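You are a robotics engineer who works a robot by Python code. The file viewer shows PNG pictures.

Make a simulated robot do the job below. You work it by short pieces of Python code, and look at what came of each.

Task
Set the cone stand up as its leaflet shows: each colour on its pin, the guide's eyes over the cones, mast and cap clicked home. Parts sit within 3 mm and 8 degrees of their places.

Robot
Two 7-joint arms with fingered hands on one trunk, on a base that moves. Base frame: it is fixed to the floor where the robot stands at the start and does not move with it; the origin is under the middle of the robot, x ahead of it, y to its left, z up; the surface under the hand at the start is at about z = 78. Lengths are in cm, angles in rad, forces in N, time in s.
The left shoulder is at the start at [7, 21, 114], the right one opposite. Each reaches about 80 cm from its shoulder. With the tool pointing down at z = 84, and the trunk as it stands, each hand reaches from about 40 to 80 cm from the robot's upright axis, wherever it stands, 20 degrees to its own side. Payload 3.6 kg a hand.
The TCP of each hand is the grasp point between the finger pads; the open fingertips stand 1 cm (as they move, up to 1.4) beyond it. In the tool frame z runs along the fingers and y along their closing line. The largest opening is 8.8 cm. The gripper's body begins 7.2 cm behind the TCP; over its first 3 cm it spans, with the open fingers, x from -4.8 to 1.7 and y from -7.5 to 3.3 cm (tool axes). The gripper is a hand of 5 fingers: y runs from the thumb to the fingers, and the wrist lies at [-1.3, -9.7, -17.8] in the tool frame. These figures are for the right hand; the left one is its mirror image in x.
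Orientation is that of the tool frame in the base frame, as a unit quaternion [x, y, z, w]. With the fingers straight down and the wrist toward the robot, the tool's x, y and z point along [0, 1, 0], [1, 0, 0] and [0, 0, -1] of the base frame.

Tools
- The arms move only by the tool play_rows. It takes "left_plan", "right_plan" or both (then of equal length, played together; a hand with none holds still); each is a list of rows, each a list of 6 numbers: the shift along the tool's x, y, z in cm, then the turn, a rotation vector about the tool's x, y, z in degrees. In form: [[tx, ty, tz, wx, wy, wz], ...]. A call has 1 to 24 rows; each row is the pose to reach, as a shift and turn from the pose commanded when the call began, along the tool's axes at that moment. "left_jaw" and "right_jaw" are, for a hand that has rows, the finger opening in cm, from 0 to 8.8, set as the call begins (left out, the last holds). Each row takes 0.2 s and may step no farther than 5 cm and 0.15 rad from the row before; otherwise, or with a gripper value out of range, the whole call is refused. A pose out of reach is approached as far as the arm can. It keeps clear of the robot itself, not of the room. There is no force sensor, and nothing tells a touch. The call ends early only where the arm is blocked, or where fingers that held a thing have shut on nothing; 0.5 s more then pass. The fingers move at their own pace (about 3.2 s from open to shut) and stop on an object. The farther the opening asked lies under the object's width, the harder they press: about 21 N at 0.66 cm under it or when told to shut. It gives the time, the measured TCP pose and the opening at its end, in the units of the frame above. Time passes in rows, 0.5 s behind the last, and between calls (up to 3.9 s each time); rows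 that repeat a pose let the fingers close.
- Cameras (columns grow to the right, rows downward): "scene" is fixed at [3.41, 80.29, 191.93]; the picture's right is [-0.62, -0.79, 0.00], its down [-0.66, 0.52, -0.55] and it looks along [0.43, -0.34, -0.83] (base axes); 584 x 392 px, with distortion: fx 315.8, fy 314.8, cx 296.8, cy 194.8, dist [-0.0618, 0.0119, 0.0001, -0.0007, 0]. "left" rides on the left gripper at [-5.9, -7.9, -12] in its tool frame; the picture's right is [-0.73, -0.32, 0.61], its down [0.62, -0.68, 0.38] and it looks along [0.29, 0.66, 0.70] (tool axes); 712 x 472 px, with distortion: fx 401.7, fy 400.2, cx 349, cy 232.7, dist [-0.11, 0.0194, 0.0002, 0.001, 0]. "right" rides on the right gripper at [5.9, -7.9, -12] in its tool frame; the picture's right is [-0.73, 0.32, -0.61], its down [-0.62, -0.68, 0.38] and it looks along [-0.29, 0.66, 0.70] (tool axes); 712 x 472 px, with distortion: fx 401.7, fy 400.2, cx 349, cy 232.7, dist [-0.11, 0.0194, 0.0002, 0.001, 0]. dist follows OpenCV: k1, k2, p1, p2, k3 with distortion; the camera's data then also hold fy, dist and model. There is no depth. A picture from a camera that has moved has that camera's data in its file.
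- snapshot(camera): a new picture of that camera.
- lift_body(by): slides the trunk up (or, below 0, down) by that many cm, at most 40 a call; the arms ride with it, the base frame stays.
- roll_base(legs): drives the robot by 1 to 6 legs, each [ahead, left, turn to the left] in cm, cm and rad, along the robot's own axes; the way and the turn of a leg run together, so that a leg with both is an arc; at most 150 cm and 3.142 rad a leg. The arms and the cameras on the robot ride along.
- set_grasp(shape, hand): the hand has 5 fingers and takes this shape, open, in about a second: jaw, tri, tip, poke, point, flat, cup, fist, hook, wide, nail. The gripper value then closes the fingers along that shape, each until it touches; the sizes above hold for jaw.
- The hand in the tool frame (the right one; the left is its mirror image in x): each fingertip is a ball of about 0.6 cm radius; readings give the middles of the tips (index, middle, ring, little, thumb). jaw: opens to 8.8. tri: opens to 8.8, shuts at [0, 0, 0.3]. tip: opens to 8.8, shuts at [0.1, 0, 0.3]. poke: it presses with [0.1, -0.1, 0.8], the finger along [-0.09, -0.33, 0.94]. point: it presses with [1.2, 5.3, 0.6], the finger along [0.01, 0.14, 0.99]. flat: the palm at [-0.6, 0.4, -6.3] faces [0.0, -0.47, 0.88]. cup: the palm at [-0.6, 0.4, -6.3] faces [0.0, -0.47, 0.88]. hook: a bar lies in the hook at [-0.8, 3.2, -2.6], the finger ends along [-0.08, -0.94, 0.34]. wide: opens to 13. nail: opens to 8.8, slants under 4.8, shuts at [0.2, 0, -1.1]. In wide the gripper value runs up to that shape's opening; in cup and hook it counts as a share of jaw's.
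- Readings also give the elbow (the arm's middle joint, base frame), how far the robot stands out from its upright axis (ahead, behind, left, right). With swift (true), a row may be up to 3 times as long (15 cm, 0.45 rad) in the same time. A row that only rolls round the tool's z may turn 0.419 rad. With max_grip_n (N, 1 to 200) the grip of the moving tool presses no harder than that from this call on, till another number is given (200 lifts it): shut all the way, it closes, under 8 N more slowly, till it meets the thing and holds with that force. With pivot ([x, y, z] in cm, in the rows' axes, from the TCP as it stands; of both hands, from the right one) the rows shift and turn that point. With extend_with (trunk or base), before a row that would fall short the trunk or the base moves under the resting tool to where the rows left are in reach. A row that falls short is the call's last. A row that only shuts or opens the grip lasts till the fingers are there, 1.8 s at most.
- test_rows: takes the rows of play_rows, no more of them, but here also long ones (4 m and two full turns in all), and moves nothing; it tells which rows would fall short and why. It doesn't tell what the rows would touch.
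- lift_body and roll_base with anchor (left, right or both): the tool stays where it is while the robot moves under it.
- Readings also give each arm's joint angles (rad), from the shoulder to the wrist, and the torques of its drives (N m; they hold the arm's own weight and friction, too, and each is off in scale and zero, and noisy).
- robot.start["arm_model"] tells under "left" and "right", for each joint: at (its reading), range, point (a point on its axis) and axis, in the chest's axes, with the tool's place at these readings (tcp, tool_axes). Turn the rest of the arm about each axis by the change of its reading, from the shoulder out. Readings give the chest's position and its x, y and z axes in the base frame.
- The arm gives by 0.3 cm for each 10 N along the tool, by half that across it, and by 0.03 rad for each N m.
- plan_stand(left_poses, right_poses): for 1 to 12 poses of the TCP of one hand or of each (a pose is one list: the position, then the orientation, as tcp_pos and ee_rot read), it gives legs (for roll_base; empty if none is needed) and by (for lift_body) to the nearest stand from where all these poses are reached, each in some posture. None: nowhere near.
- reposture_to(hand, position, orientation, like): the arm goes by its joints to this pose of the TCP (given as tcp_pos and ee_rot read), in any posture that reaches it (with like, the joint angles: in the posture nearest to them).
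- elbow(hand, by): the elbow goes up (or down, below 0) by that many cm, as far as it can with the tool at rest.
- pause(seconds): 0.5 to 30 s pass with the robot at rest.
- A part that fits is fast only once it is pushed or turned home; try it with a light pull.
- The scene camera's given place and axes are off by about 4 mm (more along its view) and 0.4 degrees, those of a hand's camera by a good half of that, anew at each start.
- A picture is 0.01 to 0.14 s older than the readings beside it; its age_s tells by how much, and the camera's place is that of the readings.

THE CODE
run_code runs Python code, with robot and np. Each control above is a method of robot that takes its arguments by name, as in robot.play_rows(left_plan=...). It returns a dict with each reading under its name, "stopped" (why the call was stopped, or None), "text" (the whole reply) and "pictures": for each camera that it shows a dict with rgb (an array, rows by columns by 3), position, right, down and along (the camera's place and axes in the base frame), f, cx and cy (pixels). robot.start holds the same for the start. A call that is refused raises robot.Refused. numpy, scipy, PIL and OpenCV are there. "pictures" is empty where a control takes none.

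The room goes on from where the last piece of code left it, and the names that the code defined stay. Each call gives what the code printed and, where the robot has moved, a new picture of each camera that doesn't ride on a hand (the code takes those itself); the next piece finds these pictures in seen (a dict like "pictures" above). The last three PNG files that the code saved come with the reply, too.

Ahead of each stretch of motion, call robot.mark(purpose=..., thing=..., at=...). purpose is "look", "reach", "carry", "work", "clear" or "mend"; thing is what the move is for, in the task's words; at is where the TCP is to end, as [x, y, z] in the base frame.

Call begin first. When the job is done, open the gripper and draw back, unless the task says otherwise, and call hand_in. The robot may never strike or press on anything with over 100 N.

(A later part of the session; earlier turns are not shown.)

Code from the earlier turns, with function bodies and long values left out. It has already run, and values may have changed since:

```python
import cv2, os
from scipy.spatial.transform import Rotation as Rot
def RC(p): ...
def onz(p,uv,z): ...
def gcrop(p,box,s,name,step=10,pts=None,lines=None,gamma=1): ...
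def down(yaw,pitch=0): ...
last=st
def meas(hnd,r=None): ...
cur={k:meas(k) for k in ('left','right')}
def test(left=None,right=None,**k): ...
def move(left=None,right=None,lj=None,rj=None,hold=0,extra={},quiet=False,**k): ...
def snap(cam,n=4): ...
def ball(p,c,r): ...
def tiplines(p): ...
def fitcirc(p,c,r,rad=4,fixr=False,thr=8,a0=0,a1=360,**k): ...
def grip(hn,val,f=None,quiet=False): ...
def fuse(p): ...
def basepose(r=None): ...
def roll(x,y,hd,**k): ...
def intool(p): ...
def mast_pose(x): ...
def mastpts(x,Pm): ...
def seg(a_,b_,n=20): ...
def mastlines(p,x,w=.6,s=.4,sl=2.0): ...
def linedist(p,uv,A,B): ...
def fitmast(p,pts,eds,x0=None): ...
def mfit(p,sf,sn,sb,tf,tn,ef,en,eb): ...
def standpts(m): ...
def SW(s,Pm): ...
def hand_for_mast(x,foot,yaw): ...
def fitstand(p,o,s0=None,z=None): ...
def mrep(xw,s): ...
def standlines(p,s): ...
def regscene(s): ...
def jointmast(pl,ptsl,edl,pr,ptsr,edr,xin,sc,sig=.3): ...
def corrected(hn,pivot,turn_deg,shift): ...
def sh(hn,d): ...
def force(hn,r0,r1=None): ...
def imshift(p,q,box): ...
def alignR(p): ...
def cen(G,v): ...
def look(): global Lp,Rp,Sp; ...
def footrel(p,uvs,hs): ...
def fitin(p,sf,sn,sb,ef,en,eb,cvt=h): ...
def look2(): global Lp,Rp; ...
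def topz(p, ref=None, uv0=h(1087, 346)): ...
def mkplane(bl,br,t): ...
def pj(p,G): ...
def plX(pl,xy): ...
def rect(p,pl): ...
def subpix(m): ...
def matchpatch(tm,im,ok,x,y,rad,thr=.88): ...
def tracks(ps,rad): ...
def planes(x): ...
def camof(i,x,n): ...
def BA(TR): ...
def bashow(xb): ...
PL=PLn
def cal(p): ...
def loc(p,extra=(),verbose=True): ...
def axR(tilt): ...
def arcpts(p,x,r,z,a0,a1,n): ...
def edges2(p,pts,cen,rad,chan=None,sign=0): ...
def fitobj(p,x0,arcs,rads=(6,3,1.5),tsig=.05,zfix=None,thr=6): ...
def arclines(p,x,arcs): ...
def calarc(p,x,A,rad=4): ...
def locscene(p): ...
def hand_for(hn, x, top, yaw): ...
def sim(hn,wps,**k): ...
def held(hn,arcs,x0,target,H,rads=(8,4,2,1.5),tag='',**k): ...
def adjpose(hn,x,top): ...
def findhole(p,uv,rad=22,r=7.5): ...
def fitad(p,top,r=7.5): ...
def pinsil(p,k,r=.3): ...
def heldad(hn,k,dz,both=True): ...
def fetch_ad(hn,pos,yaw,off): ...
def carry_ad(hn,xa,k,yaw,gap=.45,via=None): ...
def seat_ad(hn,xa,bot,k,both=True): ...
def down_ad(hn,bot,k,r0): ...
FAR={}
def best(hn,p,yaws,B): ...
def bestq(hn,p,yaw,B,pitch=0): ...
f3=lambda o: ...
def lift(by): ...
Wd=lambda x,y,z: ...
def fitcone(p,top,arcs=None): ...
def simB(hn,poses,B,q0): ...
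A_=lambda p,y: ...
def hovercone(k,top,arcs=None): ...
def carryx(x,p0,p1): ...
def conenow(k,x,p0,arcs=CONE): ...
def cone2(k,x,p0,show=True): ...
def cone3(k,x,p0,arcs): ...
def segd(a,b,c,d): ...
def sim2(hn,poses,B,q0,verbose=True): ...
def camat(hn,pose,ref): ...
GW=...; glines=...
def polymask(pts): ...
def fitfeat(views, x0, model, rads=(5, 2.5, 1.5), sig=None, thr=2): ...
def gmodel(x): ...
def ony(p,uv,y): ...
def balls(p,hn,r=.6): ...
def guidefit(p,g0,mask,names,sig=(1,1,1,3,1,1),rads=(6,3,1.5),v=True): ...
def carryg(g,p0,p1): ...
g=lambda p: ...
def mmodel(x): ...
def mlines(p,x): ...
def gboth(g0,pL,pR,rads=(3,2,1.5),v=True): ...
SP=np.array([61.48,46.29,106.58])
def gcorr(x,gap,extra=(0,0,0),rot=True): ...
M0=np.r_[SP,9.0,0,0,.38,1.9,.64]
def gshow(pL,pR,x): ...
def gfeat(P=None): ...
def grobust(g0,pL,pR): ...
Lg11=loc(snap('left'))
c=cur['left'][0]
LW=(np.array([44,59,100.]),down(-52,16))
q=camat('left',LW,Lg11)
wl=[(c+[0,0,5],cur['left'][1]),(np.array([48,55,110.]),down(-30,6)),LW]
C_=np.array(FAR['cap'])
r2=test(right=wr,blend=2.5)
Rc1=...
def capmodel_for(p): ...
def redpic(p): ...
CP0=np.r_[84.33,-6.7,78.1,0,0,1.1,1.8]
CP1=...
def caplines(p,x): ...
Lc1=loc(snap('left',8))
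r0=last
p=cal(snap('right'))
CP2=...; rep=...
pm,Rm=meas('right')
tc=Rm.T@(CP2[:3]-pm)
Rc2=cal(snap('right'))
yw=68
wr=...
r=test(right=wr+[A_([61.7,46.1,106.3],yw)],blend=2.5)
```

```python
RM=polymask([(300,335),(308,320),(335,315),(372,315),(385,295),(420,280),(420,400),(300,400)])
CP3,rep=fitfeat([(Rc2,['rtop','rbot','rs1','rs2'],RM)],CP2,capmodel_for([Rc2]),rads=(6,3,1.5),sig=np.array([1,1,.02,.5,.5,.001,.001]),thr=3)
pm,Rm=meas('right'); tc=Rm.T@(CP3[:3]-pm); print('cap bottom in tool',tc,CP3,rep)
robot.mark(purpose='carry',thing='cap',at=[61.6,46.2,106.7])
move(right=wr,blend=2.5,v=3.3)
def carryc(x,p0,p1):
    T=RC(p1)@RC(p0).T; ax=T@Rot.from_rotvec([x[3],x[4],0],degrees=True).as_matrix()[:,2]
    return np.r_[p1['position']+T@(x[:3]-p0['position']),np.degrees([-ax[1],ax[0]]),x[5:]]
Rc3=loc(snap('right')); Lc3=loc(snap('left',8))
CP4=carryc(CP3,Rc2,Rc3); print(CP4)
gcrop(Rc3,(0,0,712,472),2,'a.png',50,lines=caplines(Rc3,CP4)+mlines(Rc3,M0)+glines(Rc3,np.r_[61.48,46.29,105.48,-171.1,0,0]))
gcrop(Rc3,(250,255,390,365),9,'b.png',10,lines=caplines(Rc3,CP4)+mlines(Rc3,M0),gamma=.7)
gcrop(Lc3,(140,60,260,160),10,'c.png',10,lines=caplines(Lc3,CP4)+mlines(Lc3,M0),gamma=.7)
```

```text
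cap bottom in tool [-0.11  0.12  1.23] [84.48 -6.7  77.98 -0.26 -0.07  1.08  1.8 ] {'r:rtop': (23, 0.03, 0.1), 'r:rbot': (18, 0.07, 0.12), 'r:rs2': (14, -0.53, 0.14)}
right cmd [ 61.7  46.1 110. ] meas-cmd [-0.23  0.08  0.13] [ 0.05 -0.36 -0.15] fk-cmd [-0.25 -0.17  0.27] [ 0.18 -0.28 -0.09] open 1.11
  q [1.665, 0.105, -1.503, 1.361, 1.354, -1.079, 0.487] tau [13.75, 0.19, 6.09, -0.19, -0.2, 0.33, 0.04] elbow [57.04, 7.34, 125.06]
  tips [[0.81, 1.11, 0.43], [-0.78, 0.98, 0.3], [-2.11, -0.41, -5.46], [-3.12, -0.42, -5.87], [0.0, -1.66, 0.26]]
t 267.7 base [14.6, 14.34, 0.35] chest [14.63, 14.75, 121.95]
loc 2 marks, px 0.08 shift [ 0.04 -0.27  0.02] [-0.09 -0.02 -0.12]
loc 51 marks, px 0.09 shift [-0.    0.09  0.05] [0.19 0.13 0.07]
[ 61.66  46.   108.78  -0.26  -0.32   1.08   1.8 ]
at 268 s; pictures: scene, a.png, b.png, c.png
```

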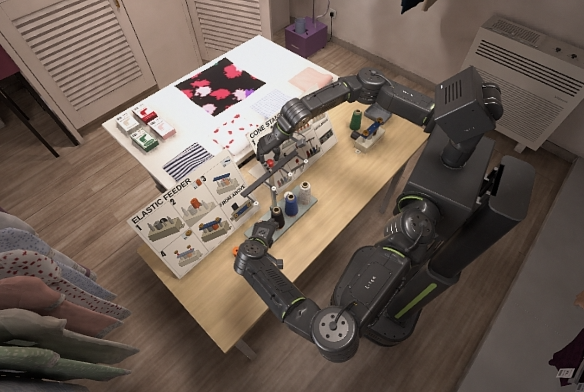

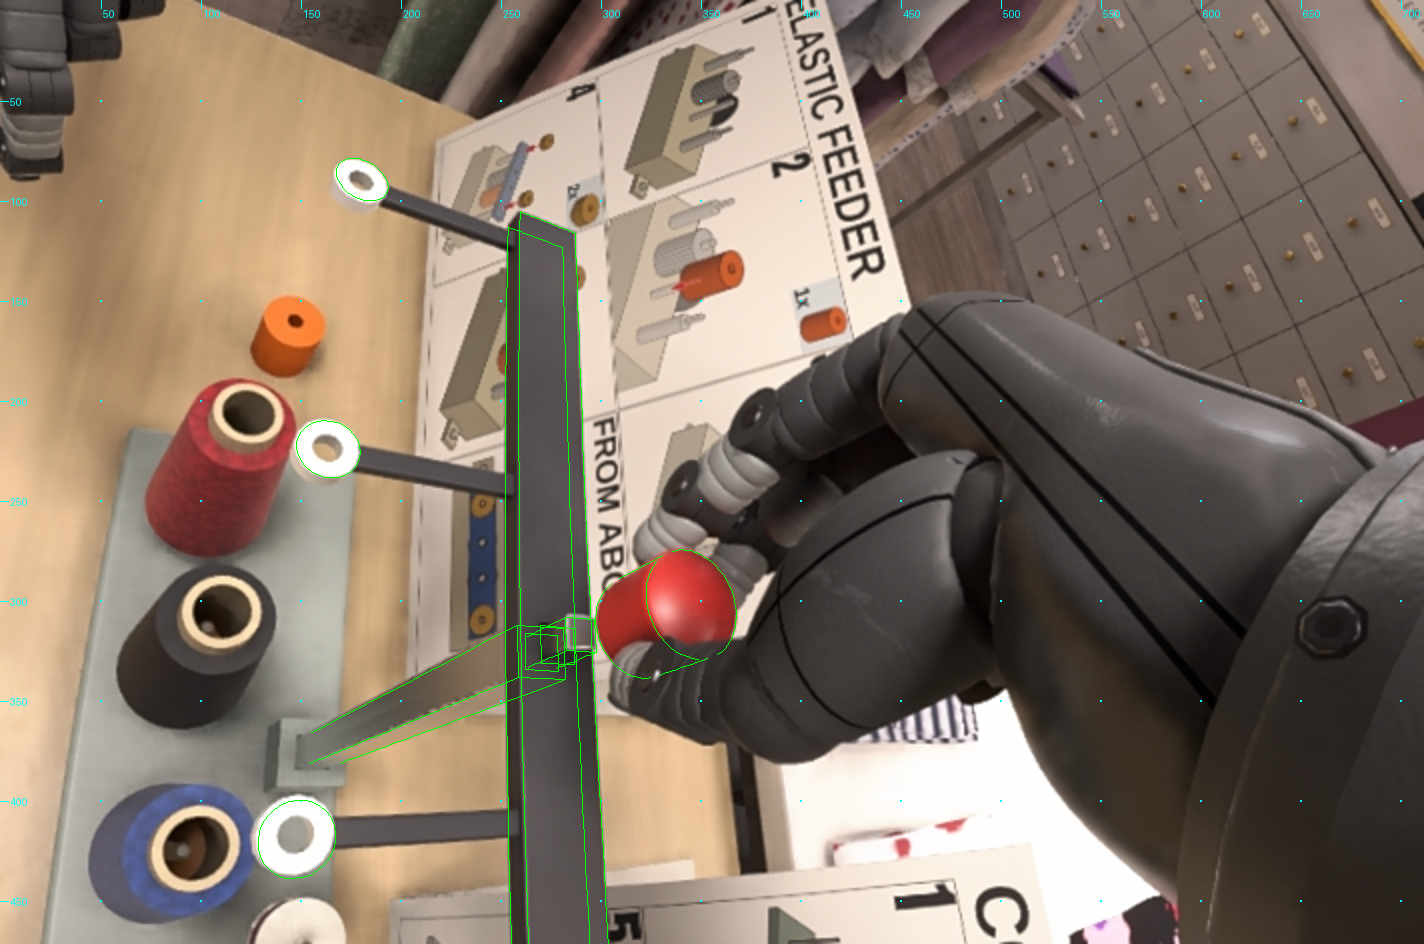

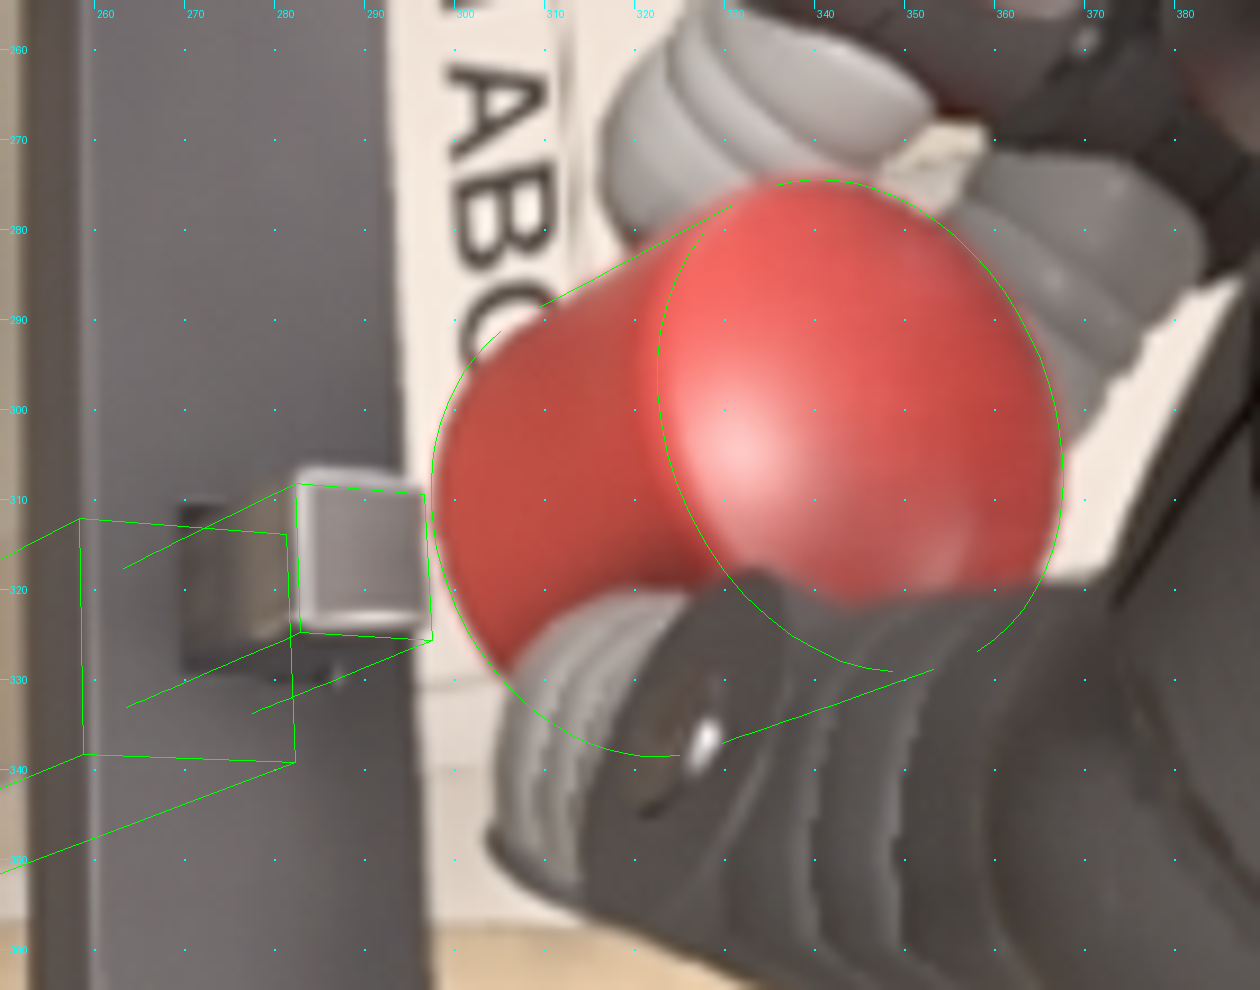

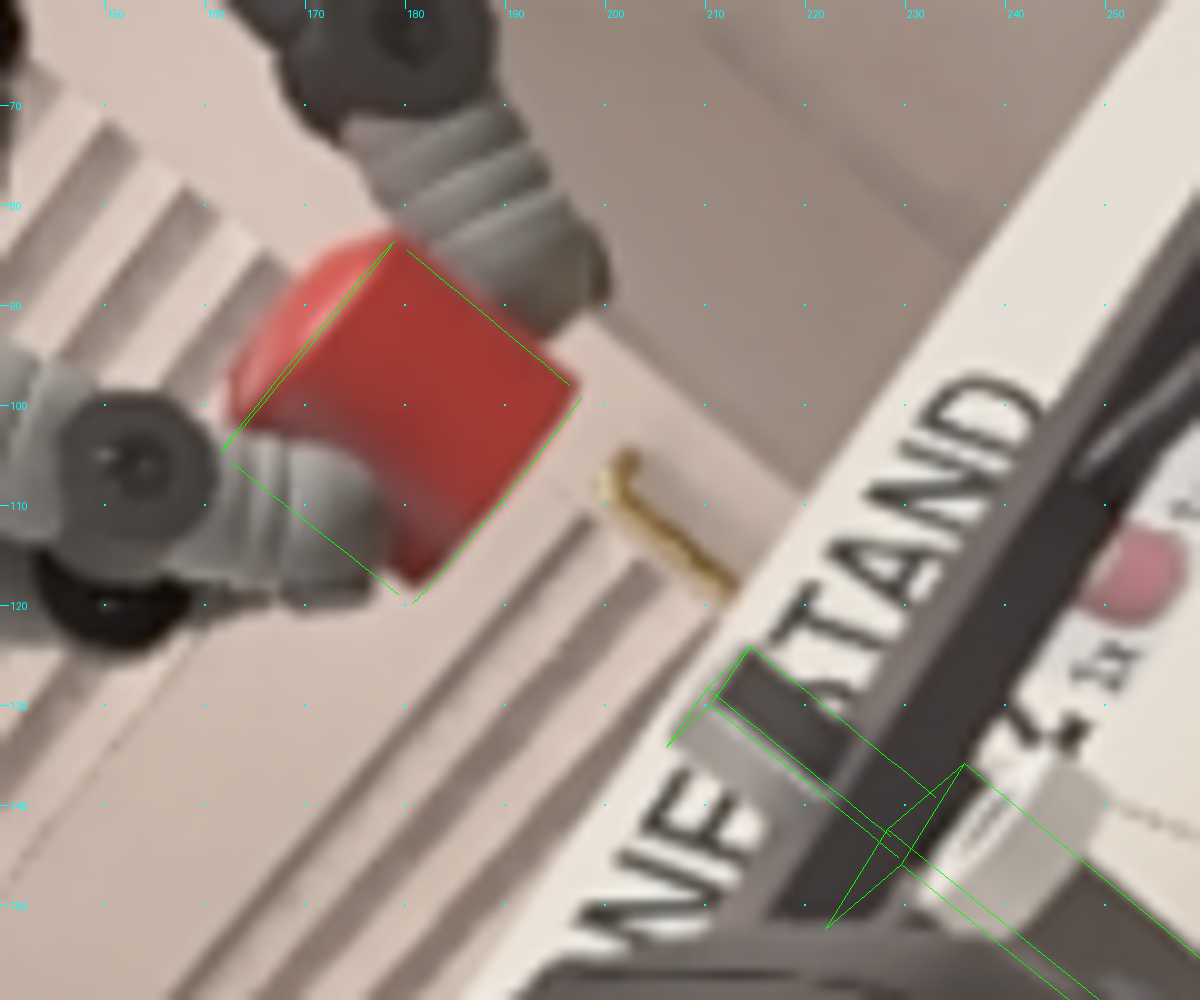

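```python
def red(p):
    a=p['rgb'].astype(float); d=np.clip((a[...,0]-a[...,1])/(a[...,0]+a[...,1]+10),0.1,0.36)*600; return dict(p,rgb=np.stack([d]*3,-1))
s_=.385
corS=[([-s_,s_,0],(282.2,306.4)),([s_,s_,0],(296.3,307.7)),([s_,-s_,0],(297.1,324.6)),([-s_,-s_,0],(282.6,323.8))]
Gs=np.r_[61.48,46.29,105.48,-171.1,0,0]
RN=['back','frontb0','frontb2','endm','eye0','eye1','eye2']
RM2=polymask([(283,295),(283,375),(420,400),(420,200),(310,200),(305,295)])
xg,rep=fitfeat([(Rc3,RN,RM2)],Gs,gmodel,rads=(4,2.5,1.5),sig=np.array([1,1,.05,1,.5,.5]),thr=3); print(xg,rep)
dS=np.mean([GW(M0[:6],P)-onz(Rc3,uv,SP[2]) for P,uv in corS],0); print('right cam shift',dS)
Rc3a=dict(Rc3,position=Rc3['position']+dS); GS=xg+np.r_[dS,0,0,0]; print(GS)
def rcam():
    p=cal(snap('right')); p=dict(p,position=p['position']+(Rc3a['position']-cal(RAW3)['position']))
    x,rep=fitfeat([(p,RN,RM2)],GS,gmodel,rads=(7,4,2.5,1.5),sig=np.array([1,1,.1,.5,.2,.2]),thr=3)
    T=(GW(GS,np.eye(3))-GS[:3]).T@(GW(x,np.eye(3))-x[:3]); q=dict(p,position=GS[:3]+T@(p['position']-x[:3]))
    for k in ('right','down','along'): q[k]=T@np.array(p[k])
    print('rcam',(GS-x).round(2),{k:v for k,v in rep.items() if abs(v[1])>.4}); return q
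RAW3=snap('right')
LREF=Lc3
xm,rep=fitfeat([(Lc3,['smp','spm','smm'],polymask([(225,128),(212,145),(240,160),(250,135)]))],M0,mmodel,rads=(1.5,1.2),sig=np.array([.05,.05,.001,.01,.01,.01,.02,.001,.001]),thr=2); print(xm.round(3),rep)
def lcam():
    p=snap('left',8); a=g(LREF)[60:150,235:330]; b=g(p)[60:150,235:330]; Wm=np.eye(2,3,dtype=np.float32); _,Wm=cv2.findTransformECC(a,b,Wm,cv2.MOTION_TRANSLATION)
    print('left picture shift',Wm[:,2]); return dict(LREF,rgb=p['rgb'],cx=LREF['cx']+Wm[0,2],cy=LREF['cy']+Wm[1,2])
def capfit(x0,pR,pL):
    x,rep=fitfeat([(red(pR),[('rbot',-1),('rs1',-1),('rs2',-1),('rtop',-1)],RM),(red(pL),[('lbot',-1),('ls1',-1),('ls2',-1)],None)],x0,capmodel_for([pR,pL]),rads=(5,3,1.5),sig=np.array([1,1,1,3,3,.01,.03]),thr=8)
    print(rep); print('cap bottom - spigot top',(x[:3]-SP).round(3),'tilt',x[3:5],'r,H',x[5:])
    gcrop(pR,(250,255,390,365),8,'b.png',10,lines=caplines(pR,x)+mlines(pR,M0),gamma=.7); gcrop(pL,(160,80,250,160),13,'c.png',10,lines=caplines(pL,x)+mlines(pL,M0)[:5:2],gamma=.7)
    return x
CP4=capfit(CP4+np.r_[dS,0,0,0,0],Rc3a,Lc3)
```

```text
[  61.43   46.34  105.53 -171.23    0.31    1.24] {'r:back': (48, -0.02, 0.1), 'r:frontb0': (19, 0.01, 0.09), 'r:frontb2': (4, -0.04, 0.1), 'r:endm': (10, 0.09, 0.09), 'r:eye0': (24, -0.32, 0.09), 'r:eye1': (24, -0.28, 0.18), 'r:eye2': (20, -0.33, 0.26)}
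right cam shift [ 0.02 -0.06  0.  ]
[  61.46   46.28  105.53 -171.23    0.31    1.24]
[ 61.49  46.3  106.58   9.     0.    -0.     0.38   1.9    0.64] {'l:smp': (5, 0.9, 0.0), 'l:spm': (6, 0.21, 0.0), 'l:smm': (5, -0.2, 0.4)}
{'r:rbot': (17, 0.02, 0.13), 'r:rs2': (12, -0.02, 0.2), 'r:rtop': (25, 0.05, 0.22), 'l:lbot': (30, -0.06, 0.14), 'l:ls1': (14, -0.0, 0.08), 'l:ls2': (2, 0.54, 0.2)}
cap bottom - spigot top [ 0.2  -0.42  2.29] tilt [-1.95 -4.09] r,H [1.07 1.81]
at 268 s; pictures: b.png, c.png
```

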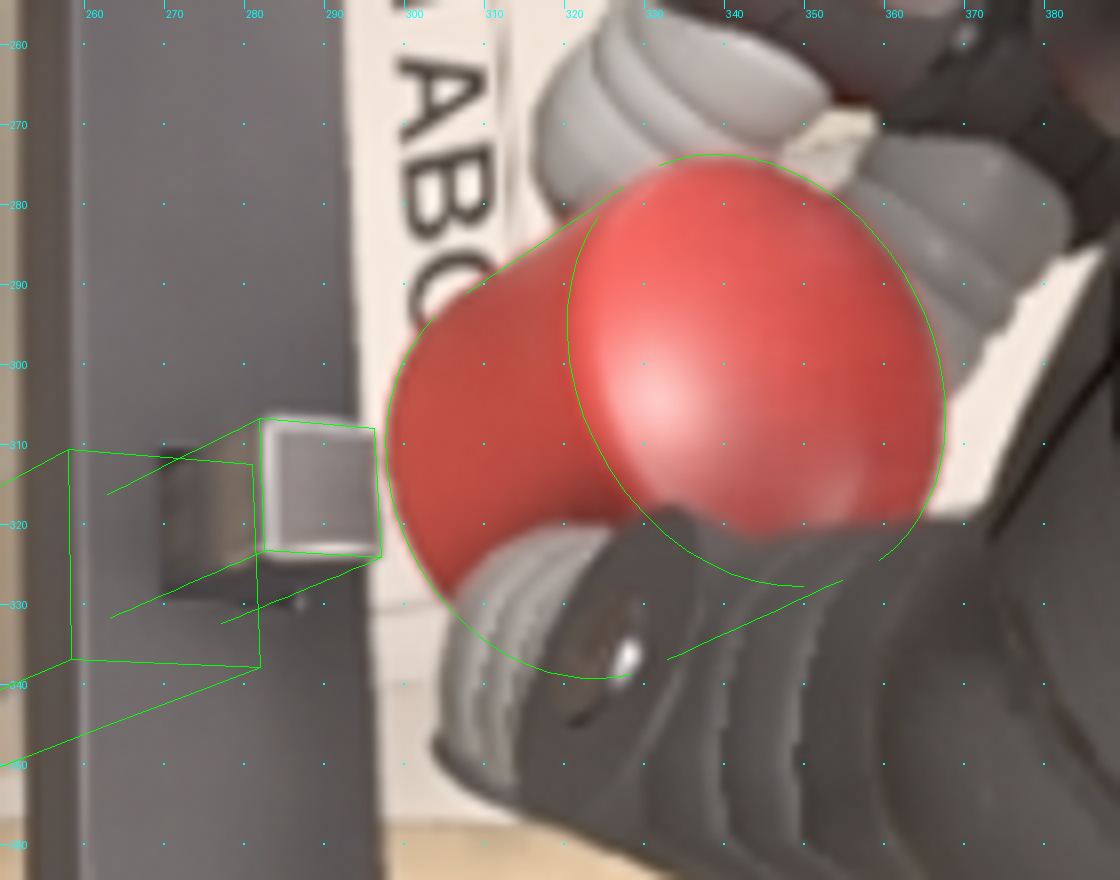

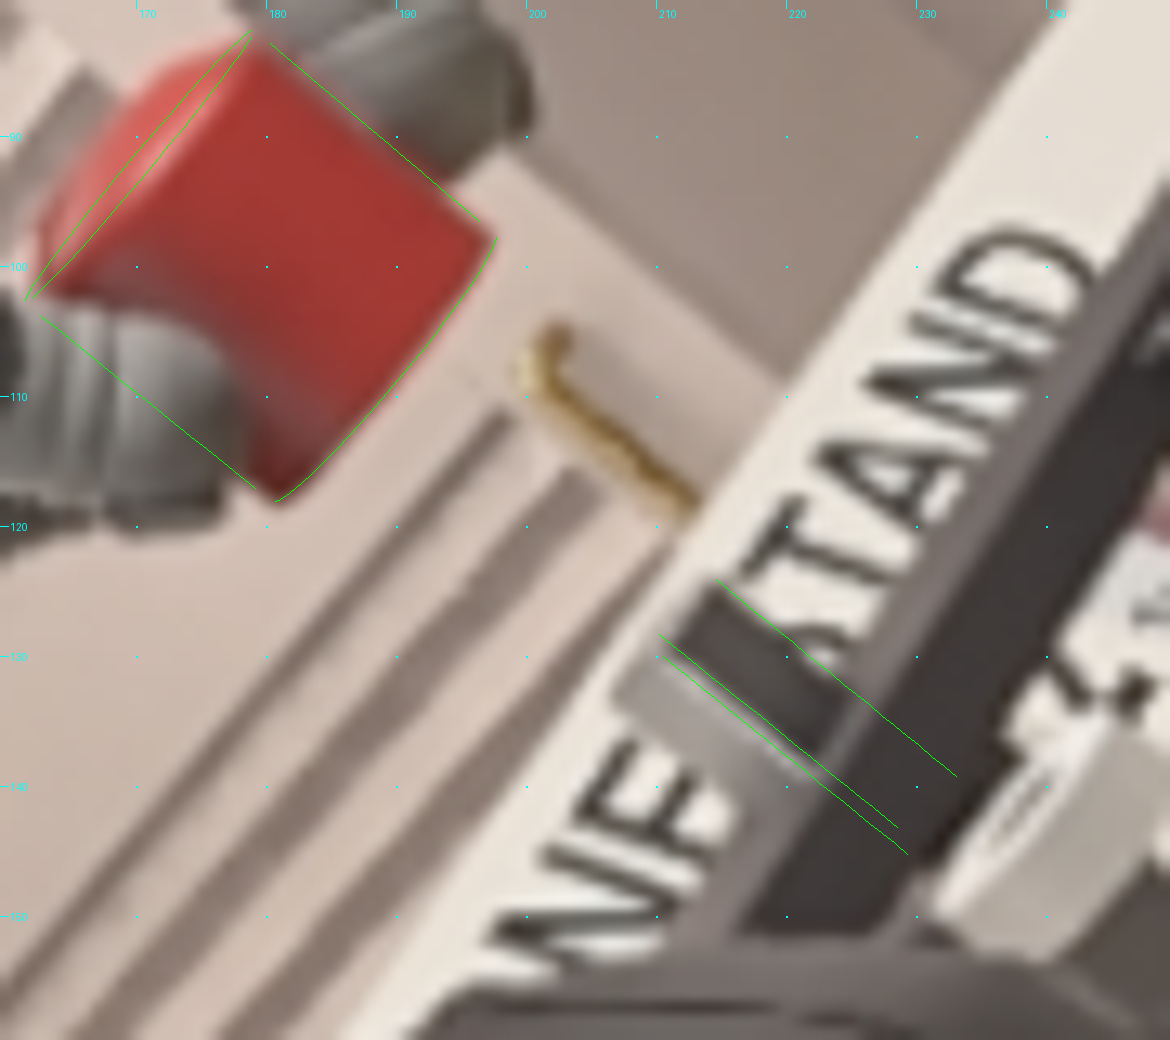

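```python
def grn(p):
    a=p['rgb'].astype(float); d=a[...,0]-a[...,1]; return dict(p,rgb=np.stack([d]*3,-1))
for nm,pp,x0 in (('free',p,CP2),('gripped',Rc2,CP3),('now',Rc3a,np.r_[CP4[:3],0,0,1.08,1.8])):
    x,rep=fitfeat([(pp,['rtop','rbot','rs2'],RM)],np.r_[x0[:3],0,0,1.08,1.8],capmodel_for([pp]),rads=(3,2,1.5),sig=np.array([1,1,.02,5,5,.05,.001]),thr=3); print(nm,x.round(2),rep)
x,rep=fitfeat([(Rc3a,['rtop','rbot','rs2'],RM),(Lc3,['lbot','ls1'],None)],np.r_[CP4[:3],0,0,1.08,1.8],capmodel_for([Rc3a,Lc3]),rads=(3,2,1.5),sig=np.array([1,1,1,3,3,.01,.005]),thr=3); print(x[:3]-SP,x[3:],rep)
print(pj(Lc3,GW(M0[:6],[[.385,.385,0],[.385,.385,-1],[-.385,-.385,0],[-.385,-.385,-1]])))
gcrop(Lc3,(195,115,240,155),24,'a.png',5,lines=[pj(Lc3,GW(M0[:6],seg([a*.385,b*.385,0],[a*.385,b*.385,-1.1]))) for a,b in ((1,1),(-1,1),(-1,-1))])
```

```text
free [84.31 -6.66 77.98  1.08  0.62  1.08  1.8 ] {'r:rtop': (22, -0.06, 0.06), 'r:rbot': (19, -0.03, 0.08), 'r:rs2': (14, 0.12, 0.42)}
gripped [84.56 -6.74 77.98 -2.98 -4.95  1.1   1.8 ] {'r:rtop': (22, 0.04, 0.19), 'r:rbot': (19, 0.03, 0.08), 'r:rs2': (13, -0.12, 0.11)}
now [ 61.7   45.91 108.87   0.39  -5.06   1.08   1.8 ] {'r:rtop': (23, 0.08, 0.09), 'r:rbot': (16, 0.03, 0.11), 'r:rs2': (13, -0.07, 0.21)}
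[ 0.2  -0.41  2.25] [-2.22 -2.32  1.08  1.8 ] {'r:rtop': (23, 0.08, 0.1), 'r:rbot': (16, 0.08, 0.08), 'r:rs2': (12, -0.24, 0.14), 'l:lbot': (30, 0.0, 0.04), 'l:ls1': (14, -0.0, 0.09)}
[[206.13 134.28]
 [216.03 142.18]
 [214.65 124.04]
 [224.47 132.08]]
at 268 s; pictures: a.png
```

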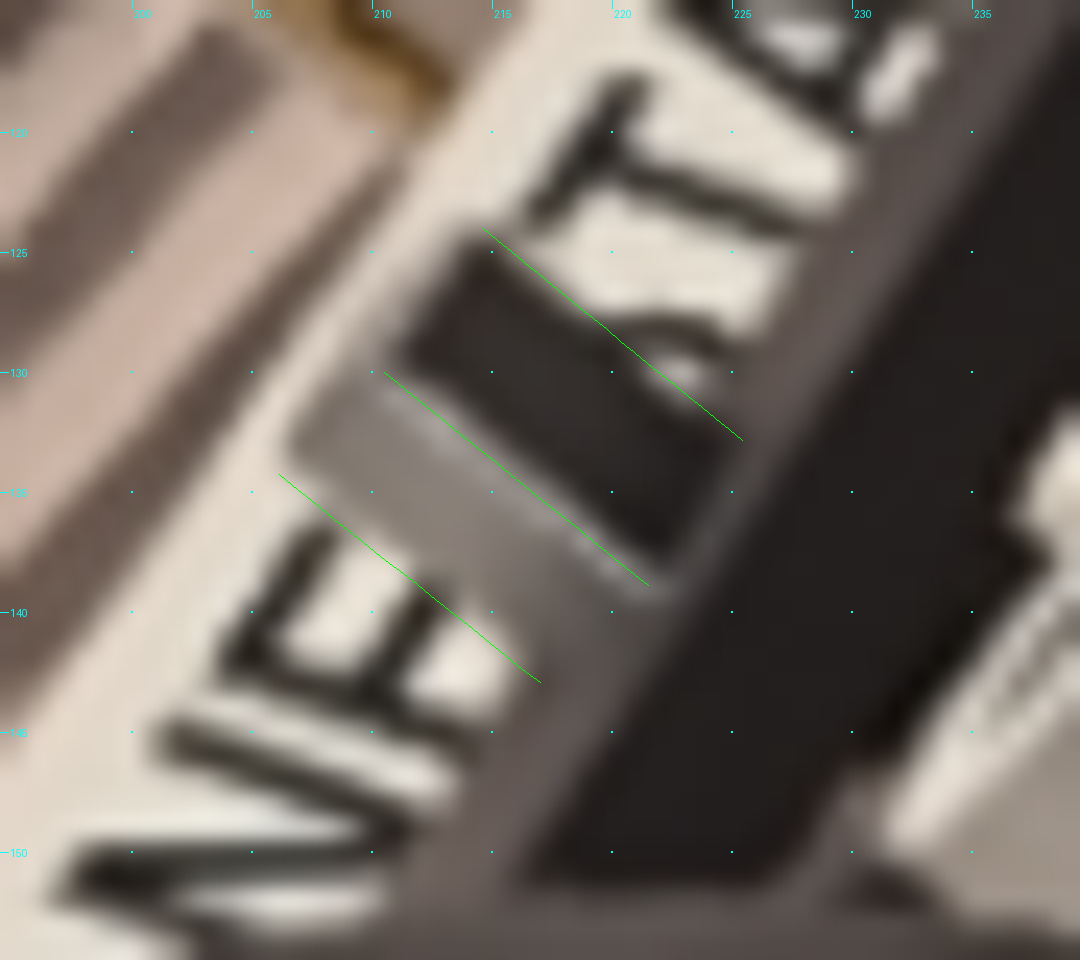

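```python
CP4=x.copy()
def capfit(x0,pR,pL,tsig=2):
    x,rep=fitfeat([(red(pR),[('rbot',-1),('rs2',-1),('rtop',-1)],RM),(red(pL),[('lbot',-1),('ls1',-1)],None)],np.r_[x0[:5],1.08,1.8],capmodel_for([pR,pL]),rads=(6,3,1.5),sig=np.array([1,1,1,tsig,tsig,.01,.01]),thr=8)
    print('red  ',(x[:3]-SP).round(3),'tilt',x[3:5])
    x,rep=fitfeat([(pR,['rtop','rbot','rs2'],RM),(pL,['lbot','ls1'],None)],np.r_[x[:3],x0[3:5],1.08,1.8],capmodel_for([pR,pL]),rads=(2,1.5),sig=np.array([1,1,1,tsig,tsig,.01,.005]),thr=3)
    print('cap bottom - spigot top',(x[:3]-SP).round(3),'tilt',x[3:5],rep)
    gcrop(pR,(250,255,390,365),8,'b.png',10,lines=caplines(pR,x),gamma=.7)
    gcrop(pL,(170,90,250,160),15,'c.png',10,lines=caplines(pL,x)+[pj(pL,seg(SP+[0,0,3],SP-[0,0,1.1]))],gamma=.7)
    return x
tg=corrected('right',CP4[:3],[1.6,2.0,0],SP+[0,0,0.2]-CP4[:3]); print(tg[0])
r0=last
move(right=[(tg[0]+[0,0,1.3],tg[1]),tg],v=0.6,blend=.3)
print('F',force('right',r0))
Rc5=rcam(); Lc5=lcam(); CP5=capfit(carryc(CP4,Rc3a,Rc5),Rc5,Lc5)
```

```text
[ 61.55  46.47 107.96]
right cmd [ 61.55  46.47 107.96] meas-cmd [-0.33  0.01  0.11] [-0.29 -0.04 -0.14] fk-cmd [-0.31 -0.22  0.24] [-0.06 -0.13 -0.15] open 1.11
  q [1.628, 0.112, -1.524, 1.363, 1.354, -1.023, 0.499] tau [13.42, 0.13, 6.38, -0.21, -0.21, 0.41, 0.08] elbow [57.37, 7.09, 123.87]
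  tips [[0.81, 1.11, 0.43], [-0.78, 0.98, 0.3], [-2.11, -0.41, -5.46], [-3.12, -0.42, -5.87], [0.0, -1.66, 0.26]]
t 269.2 base [14.6, 14.34, 0.35] chest [14.64, 14.75, 121.94]
F [-0.03  0.44  0.2 ]
rcam [-0.    0.04 -0.06 -0.11  0.09  0.  ] {'r:eye0': (24, -0.42, 0.12), 'r:eye1': (24, -0.43, 0.36), 'r:eye2': (20, -0.45, 0.36)}
left picture shift [ 0.06 -0.02]
red   [-0.13 -0.03  0.27] tilt [1.46 0.32]
cap bottom - spigot top [-0.1  -0.04  0.24] tilt [-0.03  0.78] {'r:rtop': (23, 0.03, 0.11), 'r:rbot': (18, 0.05, 0.1), 'r:rs2': (14, -0.21, 0.14), 'l:lbot': (28, 0.02, 0.05), 'l:ls1': (14, 0.16, 0.21)}
at 269 s; pictures: scene, b.png, c.png
```

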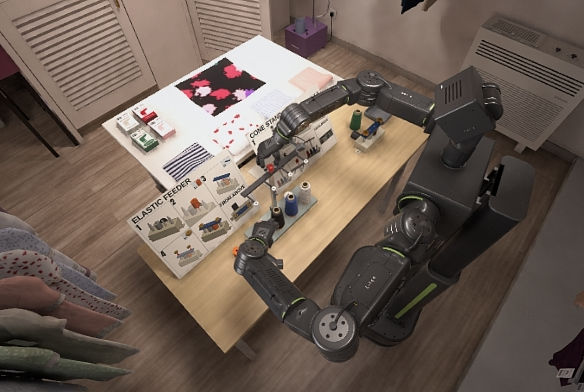

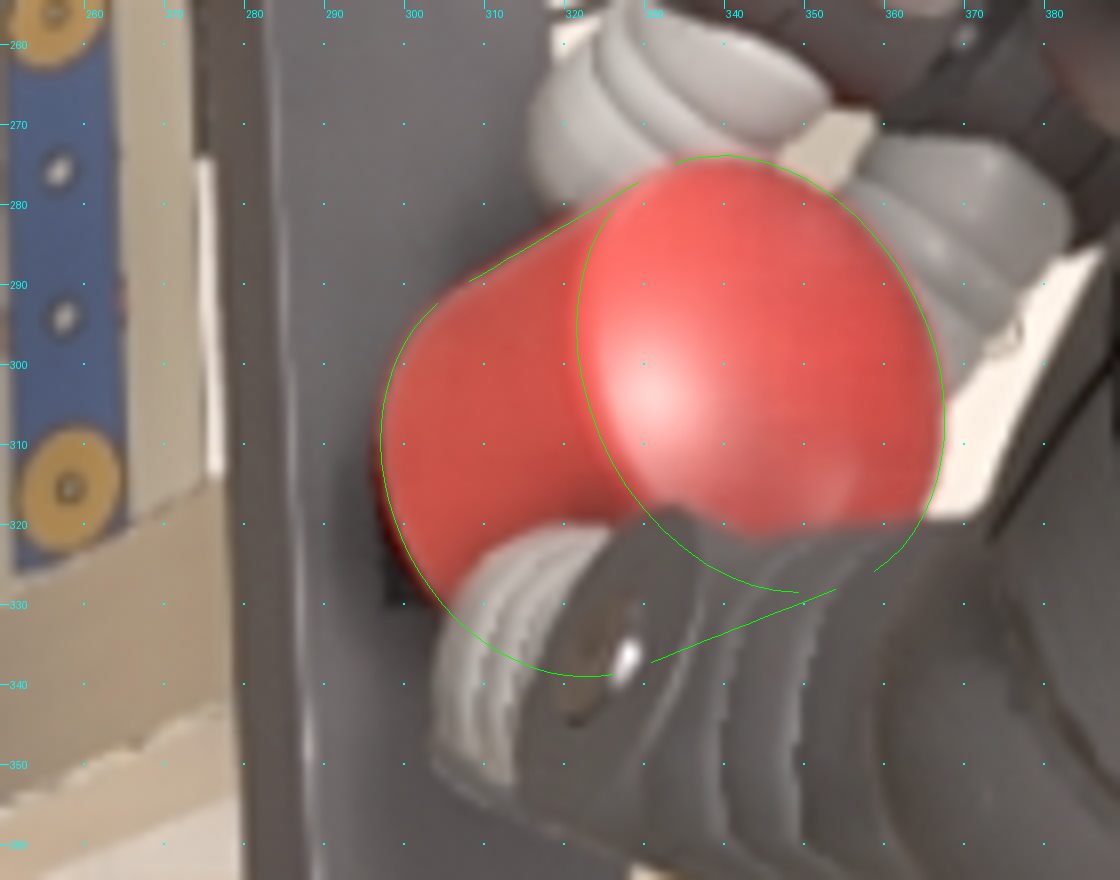

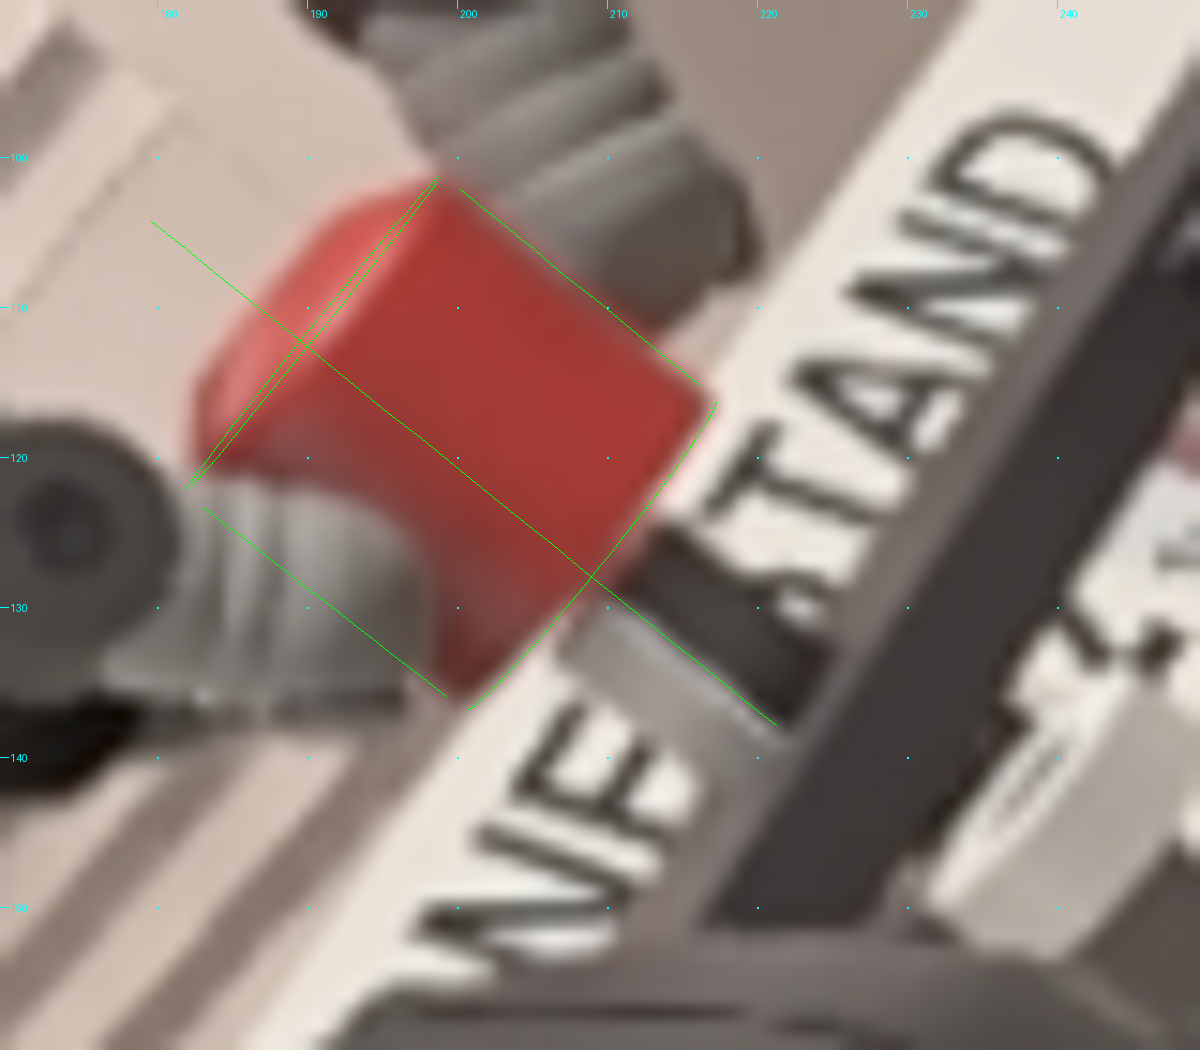

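```python
move(right=[sh('right',[0.13,0.05,-0.14])],n=1)
print('F',force('right',r0))
Rc6=rcam(); Lc6=lcam(); CP6=capfit(carryc(CP5,Rc5,Rc6),Rc6,Lc6)
```

```text
right cmd [ 61.68  46.52 107.82] meas-cmd [-0.22  0.03 -0.06] [-0.29 -0.04 -0.14] fk-cmd [-0.33 -0.14  0.24] [-0.03 -0.19 -0.06] open 1.11
  q [1.625, 0.108, -1.525, 1.354, 1.354, -1.019, 0.492] tau [13.64, 0.27, 6.28, -0.42, -0.17, 0.43, 0.02] elbow [57.05, 7.0, 123.66]
  tips [[0.81, 1.11, 0.43], [-0.78, 0.98, 0.3], [-2.11, -0.41, -5.46], [-3.12, -0.42, -5.87], [0.0, -1.66, 0.26]]
t 269.8 base [14.6, 14.34, 0.35] chest [14.64, 14.76, 121.94]
F [0.08 0.37 0.18]
rcam [-0.08  0.03  0.11 -0.09  0.04  0.09] {}
left picture shift [-0.   -0.09]
red   [0.06 0.08 0.03] tilt [ 3.18 -1.63]
cap bottom - spigot top [0.08 0.06 0.02] tilt [ 1.39 -1.03] {'r:rtop': (24, -0.02, 0.08), 'r:rbot': (18, -0.0, 0.07), 'r:rs2': (14, -0.15, 0.15), 'l:lbot': (26, -0.01, 0.1), 'l:ls1': (13, 0.27, 0.3)}
at 270 s; pictures: scene, b.png, c.png
```

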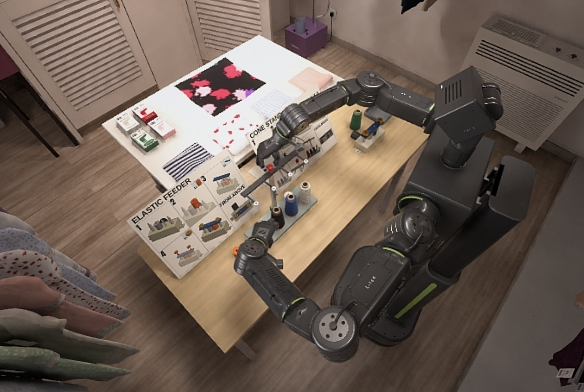

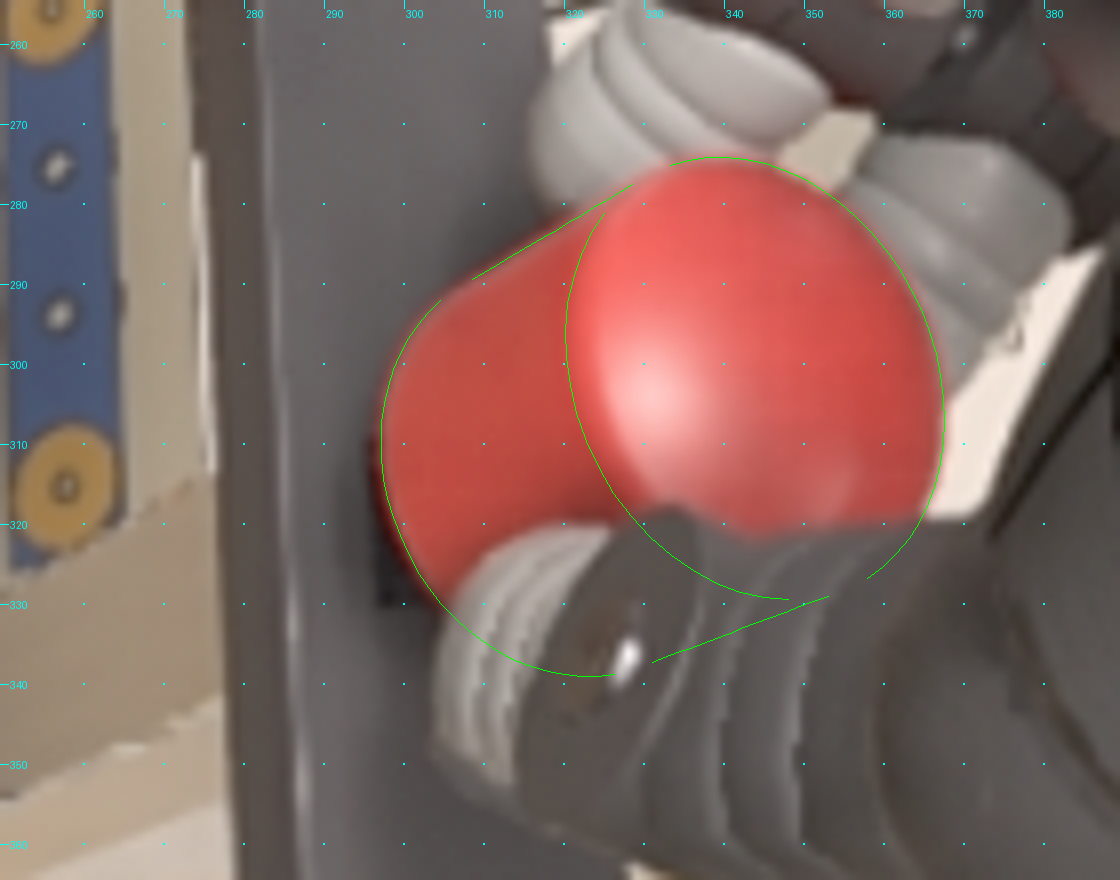

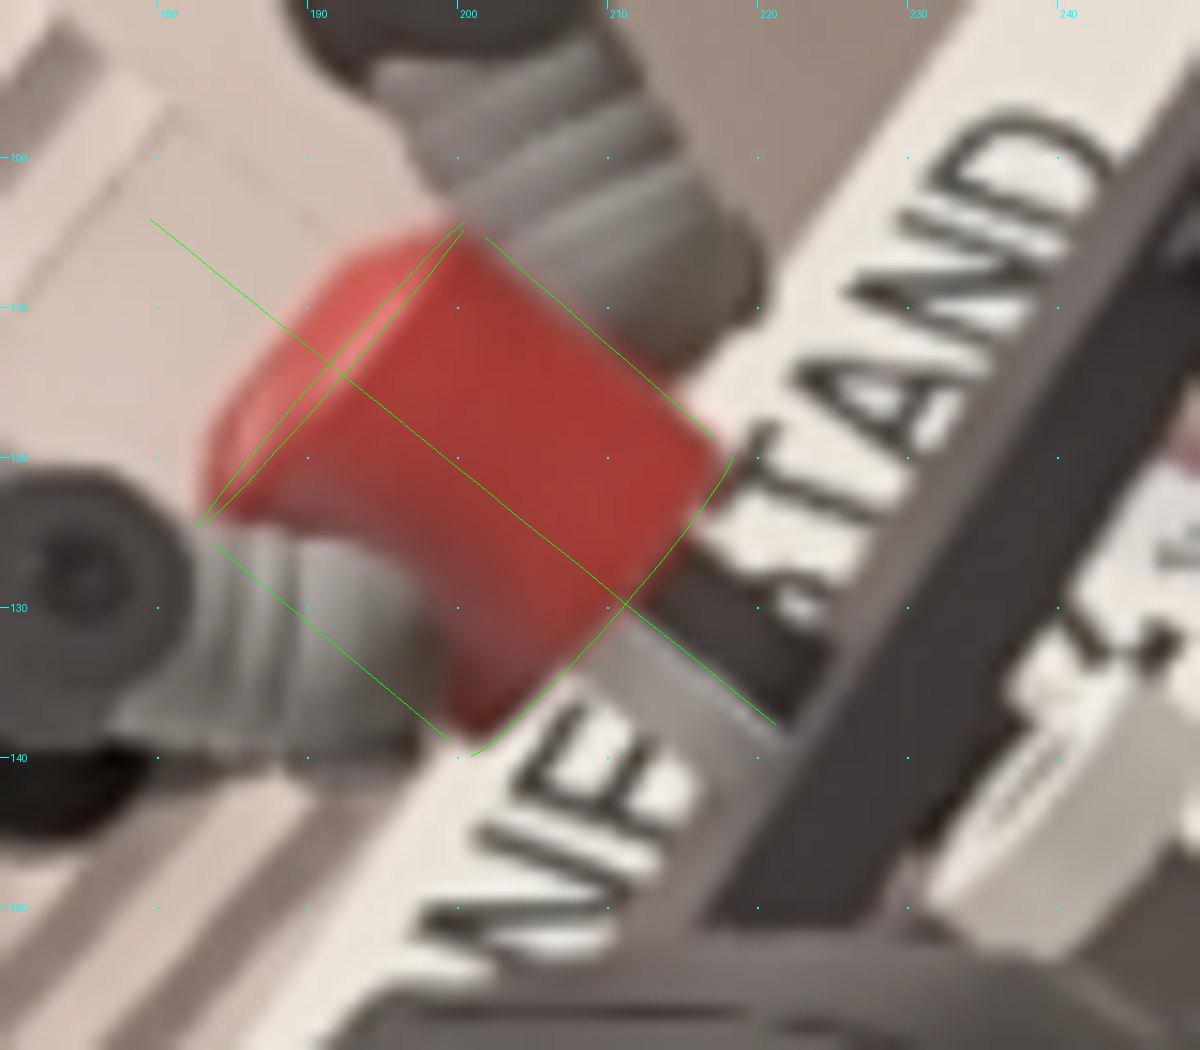

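```python
r1=last
move(right=[sh('right',[-0.04,-0.05,-0.0]),sh('right',[-0.04,-0.05,-0.42])],n=4,blend=0)
print('F',force('right',r1))
Rc7=rcam(); Lc7=lcam(); CP7=capfit(carryc(np.r_[CP6[:3],0,0,CP6[5:]],Rc6,Rc7),Rc7,Lc7)
```

```text
right cmd [ 61.64  46.47 107.4 ] meas-cmd [-0.18  0.04  0.06] [-0.29 -0.04 -0.14] fk-cmd [-0.26 -0.13  0.15] [-0.12 -0.16 -0.08] open 1.18
  q [1.616, 0.108, -1.529, 1.353, 1.347, -1.014, 0.492] tau [13.97, -0.06, 6.14, -0.67, -0.26, 0.43, 0.03] elbow [57.34, 7.37, 123.33]
  tips [[0.81, 1.11, 0.43], [-0.68, 1.11, 0.3], [-2.11, -0.41, -5.46], [-3.12, -0.42, -5.87], [0.07, -1.56, 0.22]]
t 271.6 base [14.6, 14.34, 0.35] chest [14.61, 14.73, 121.94]
F [ 0.47  0.32 -0.23]
rcam [-0.08  0.03 -0.03 -0.02  0.12  0.05] {}
left picture shift [-0.1   0.09]
red   [-0.01 -0.04 -0.41] tilt [-0.83  2.81]
cap bottom - spigot top [ 0.04 -0.02 -0.43] tilt [-1.27  2.24] {'r:rtop': (24, 0.02, 0.11), 'r:rbot': (18, 0.0, 0.1), 'r:rs2': (14, -0.14, 0.06), 'l:lbot': (27, 0.21, 0.29), 'l:ls1': (14, 0.37, 0.26)}
at 272 s; pictures: scene, b.png, c.png
```

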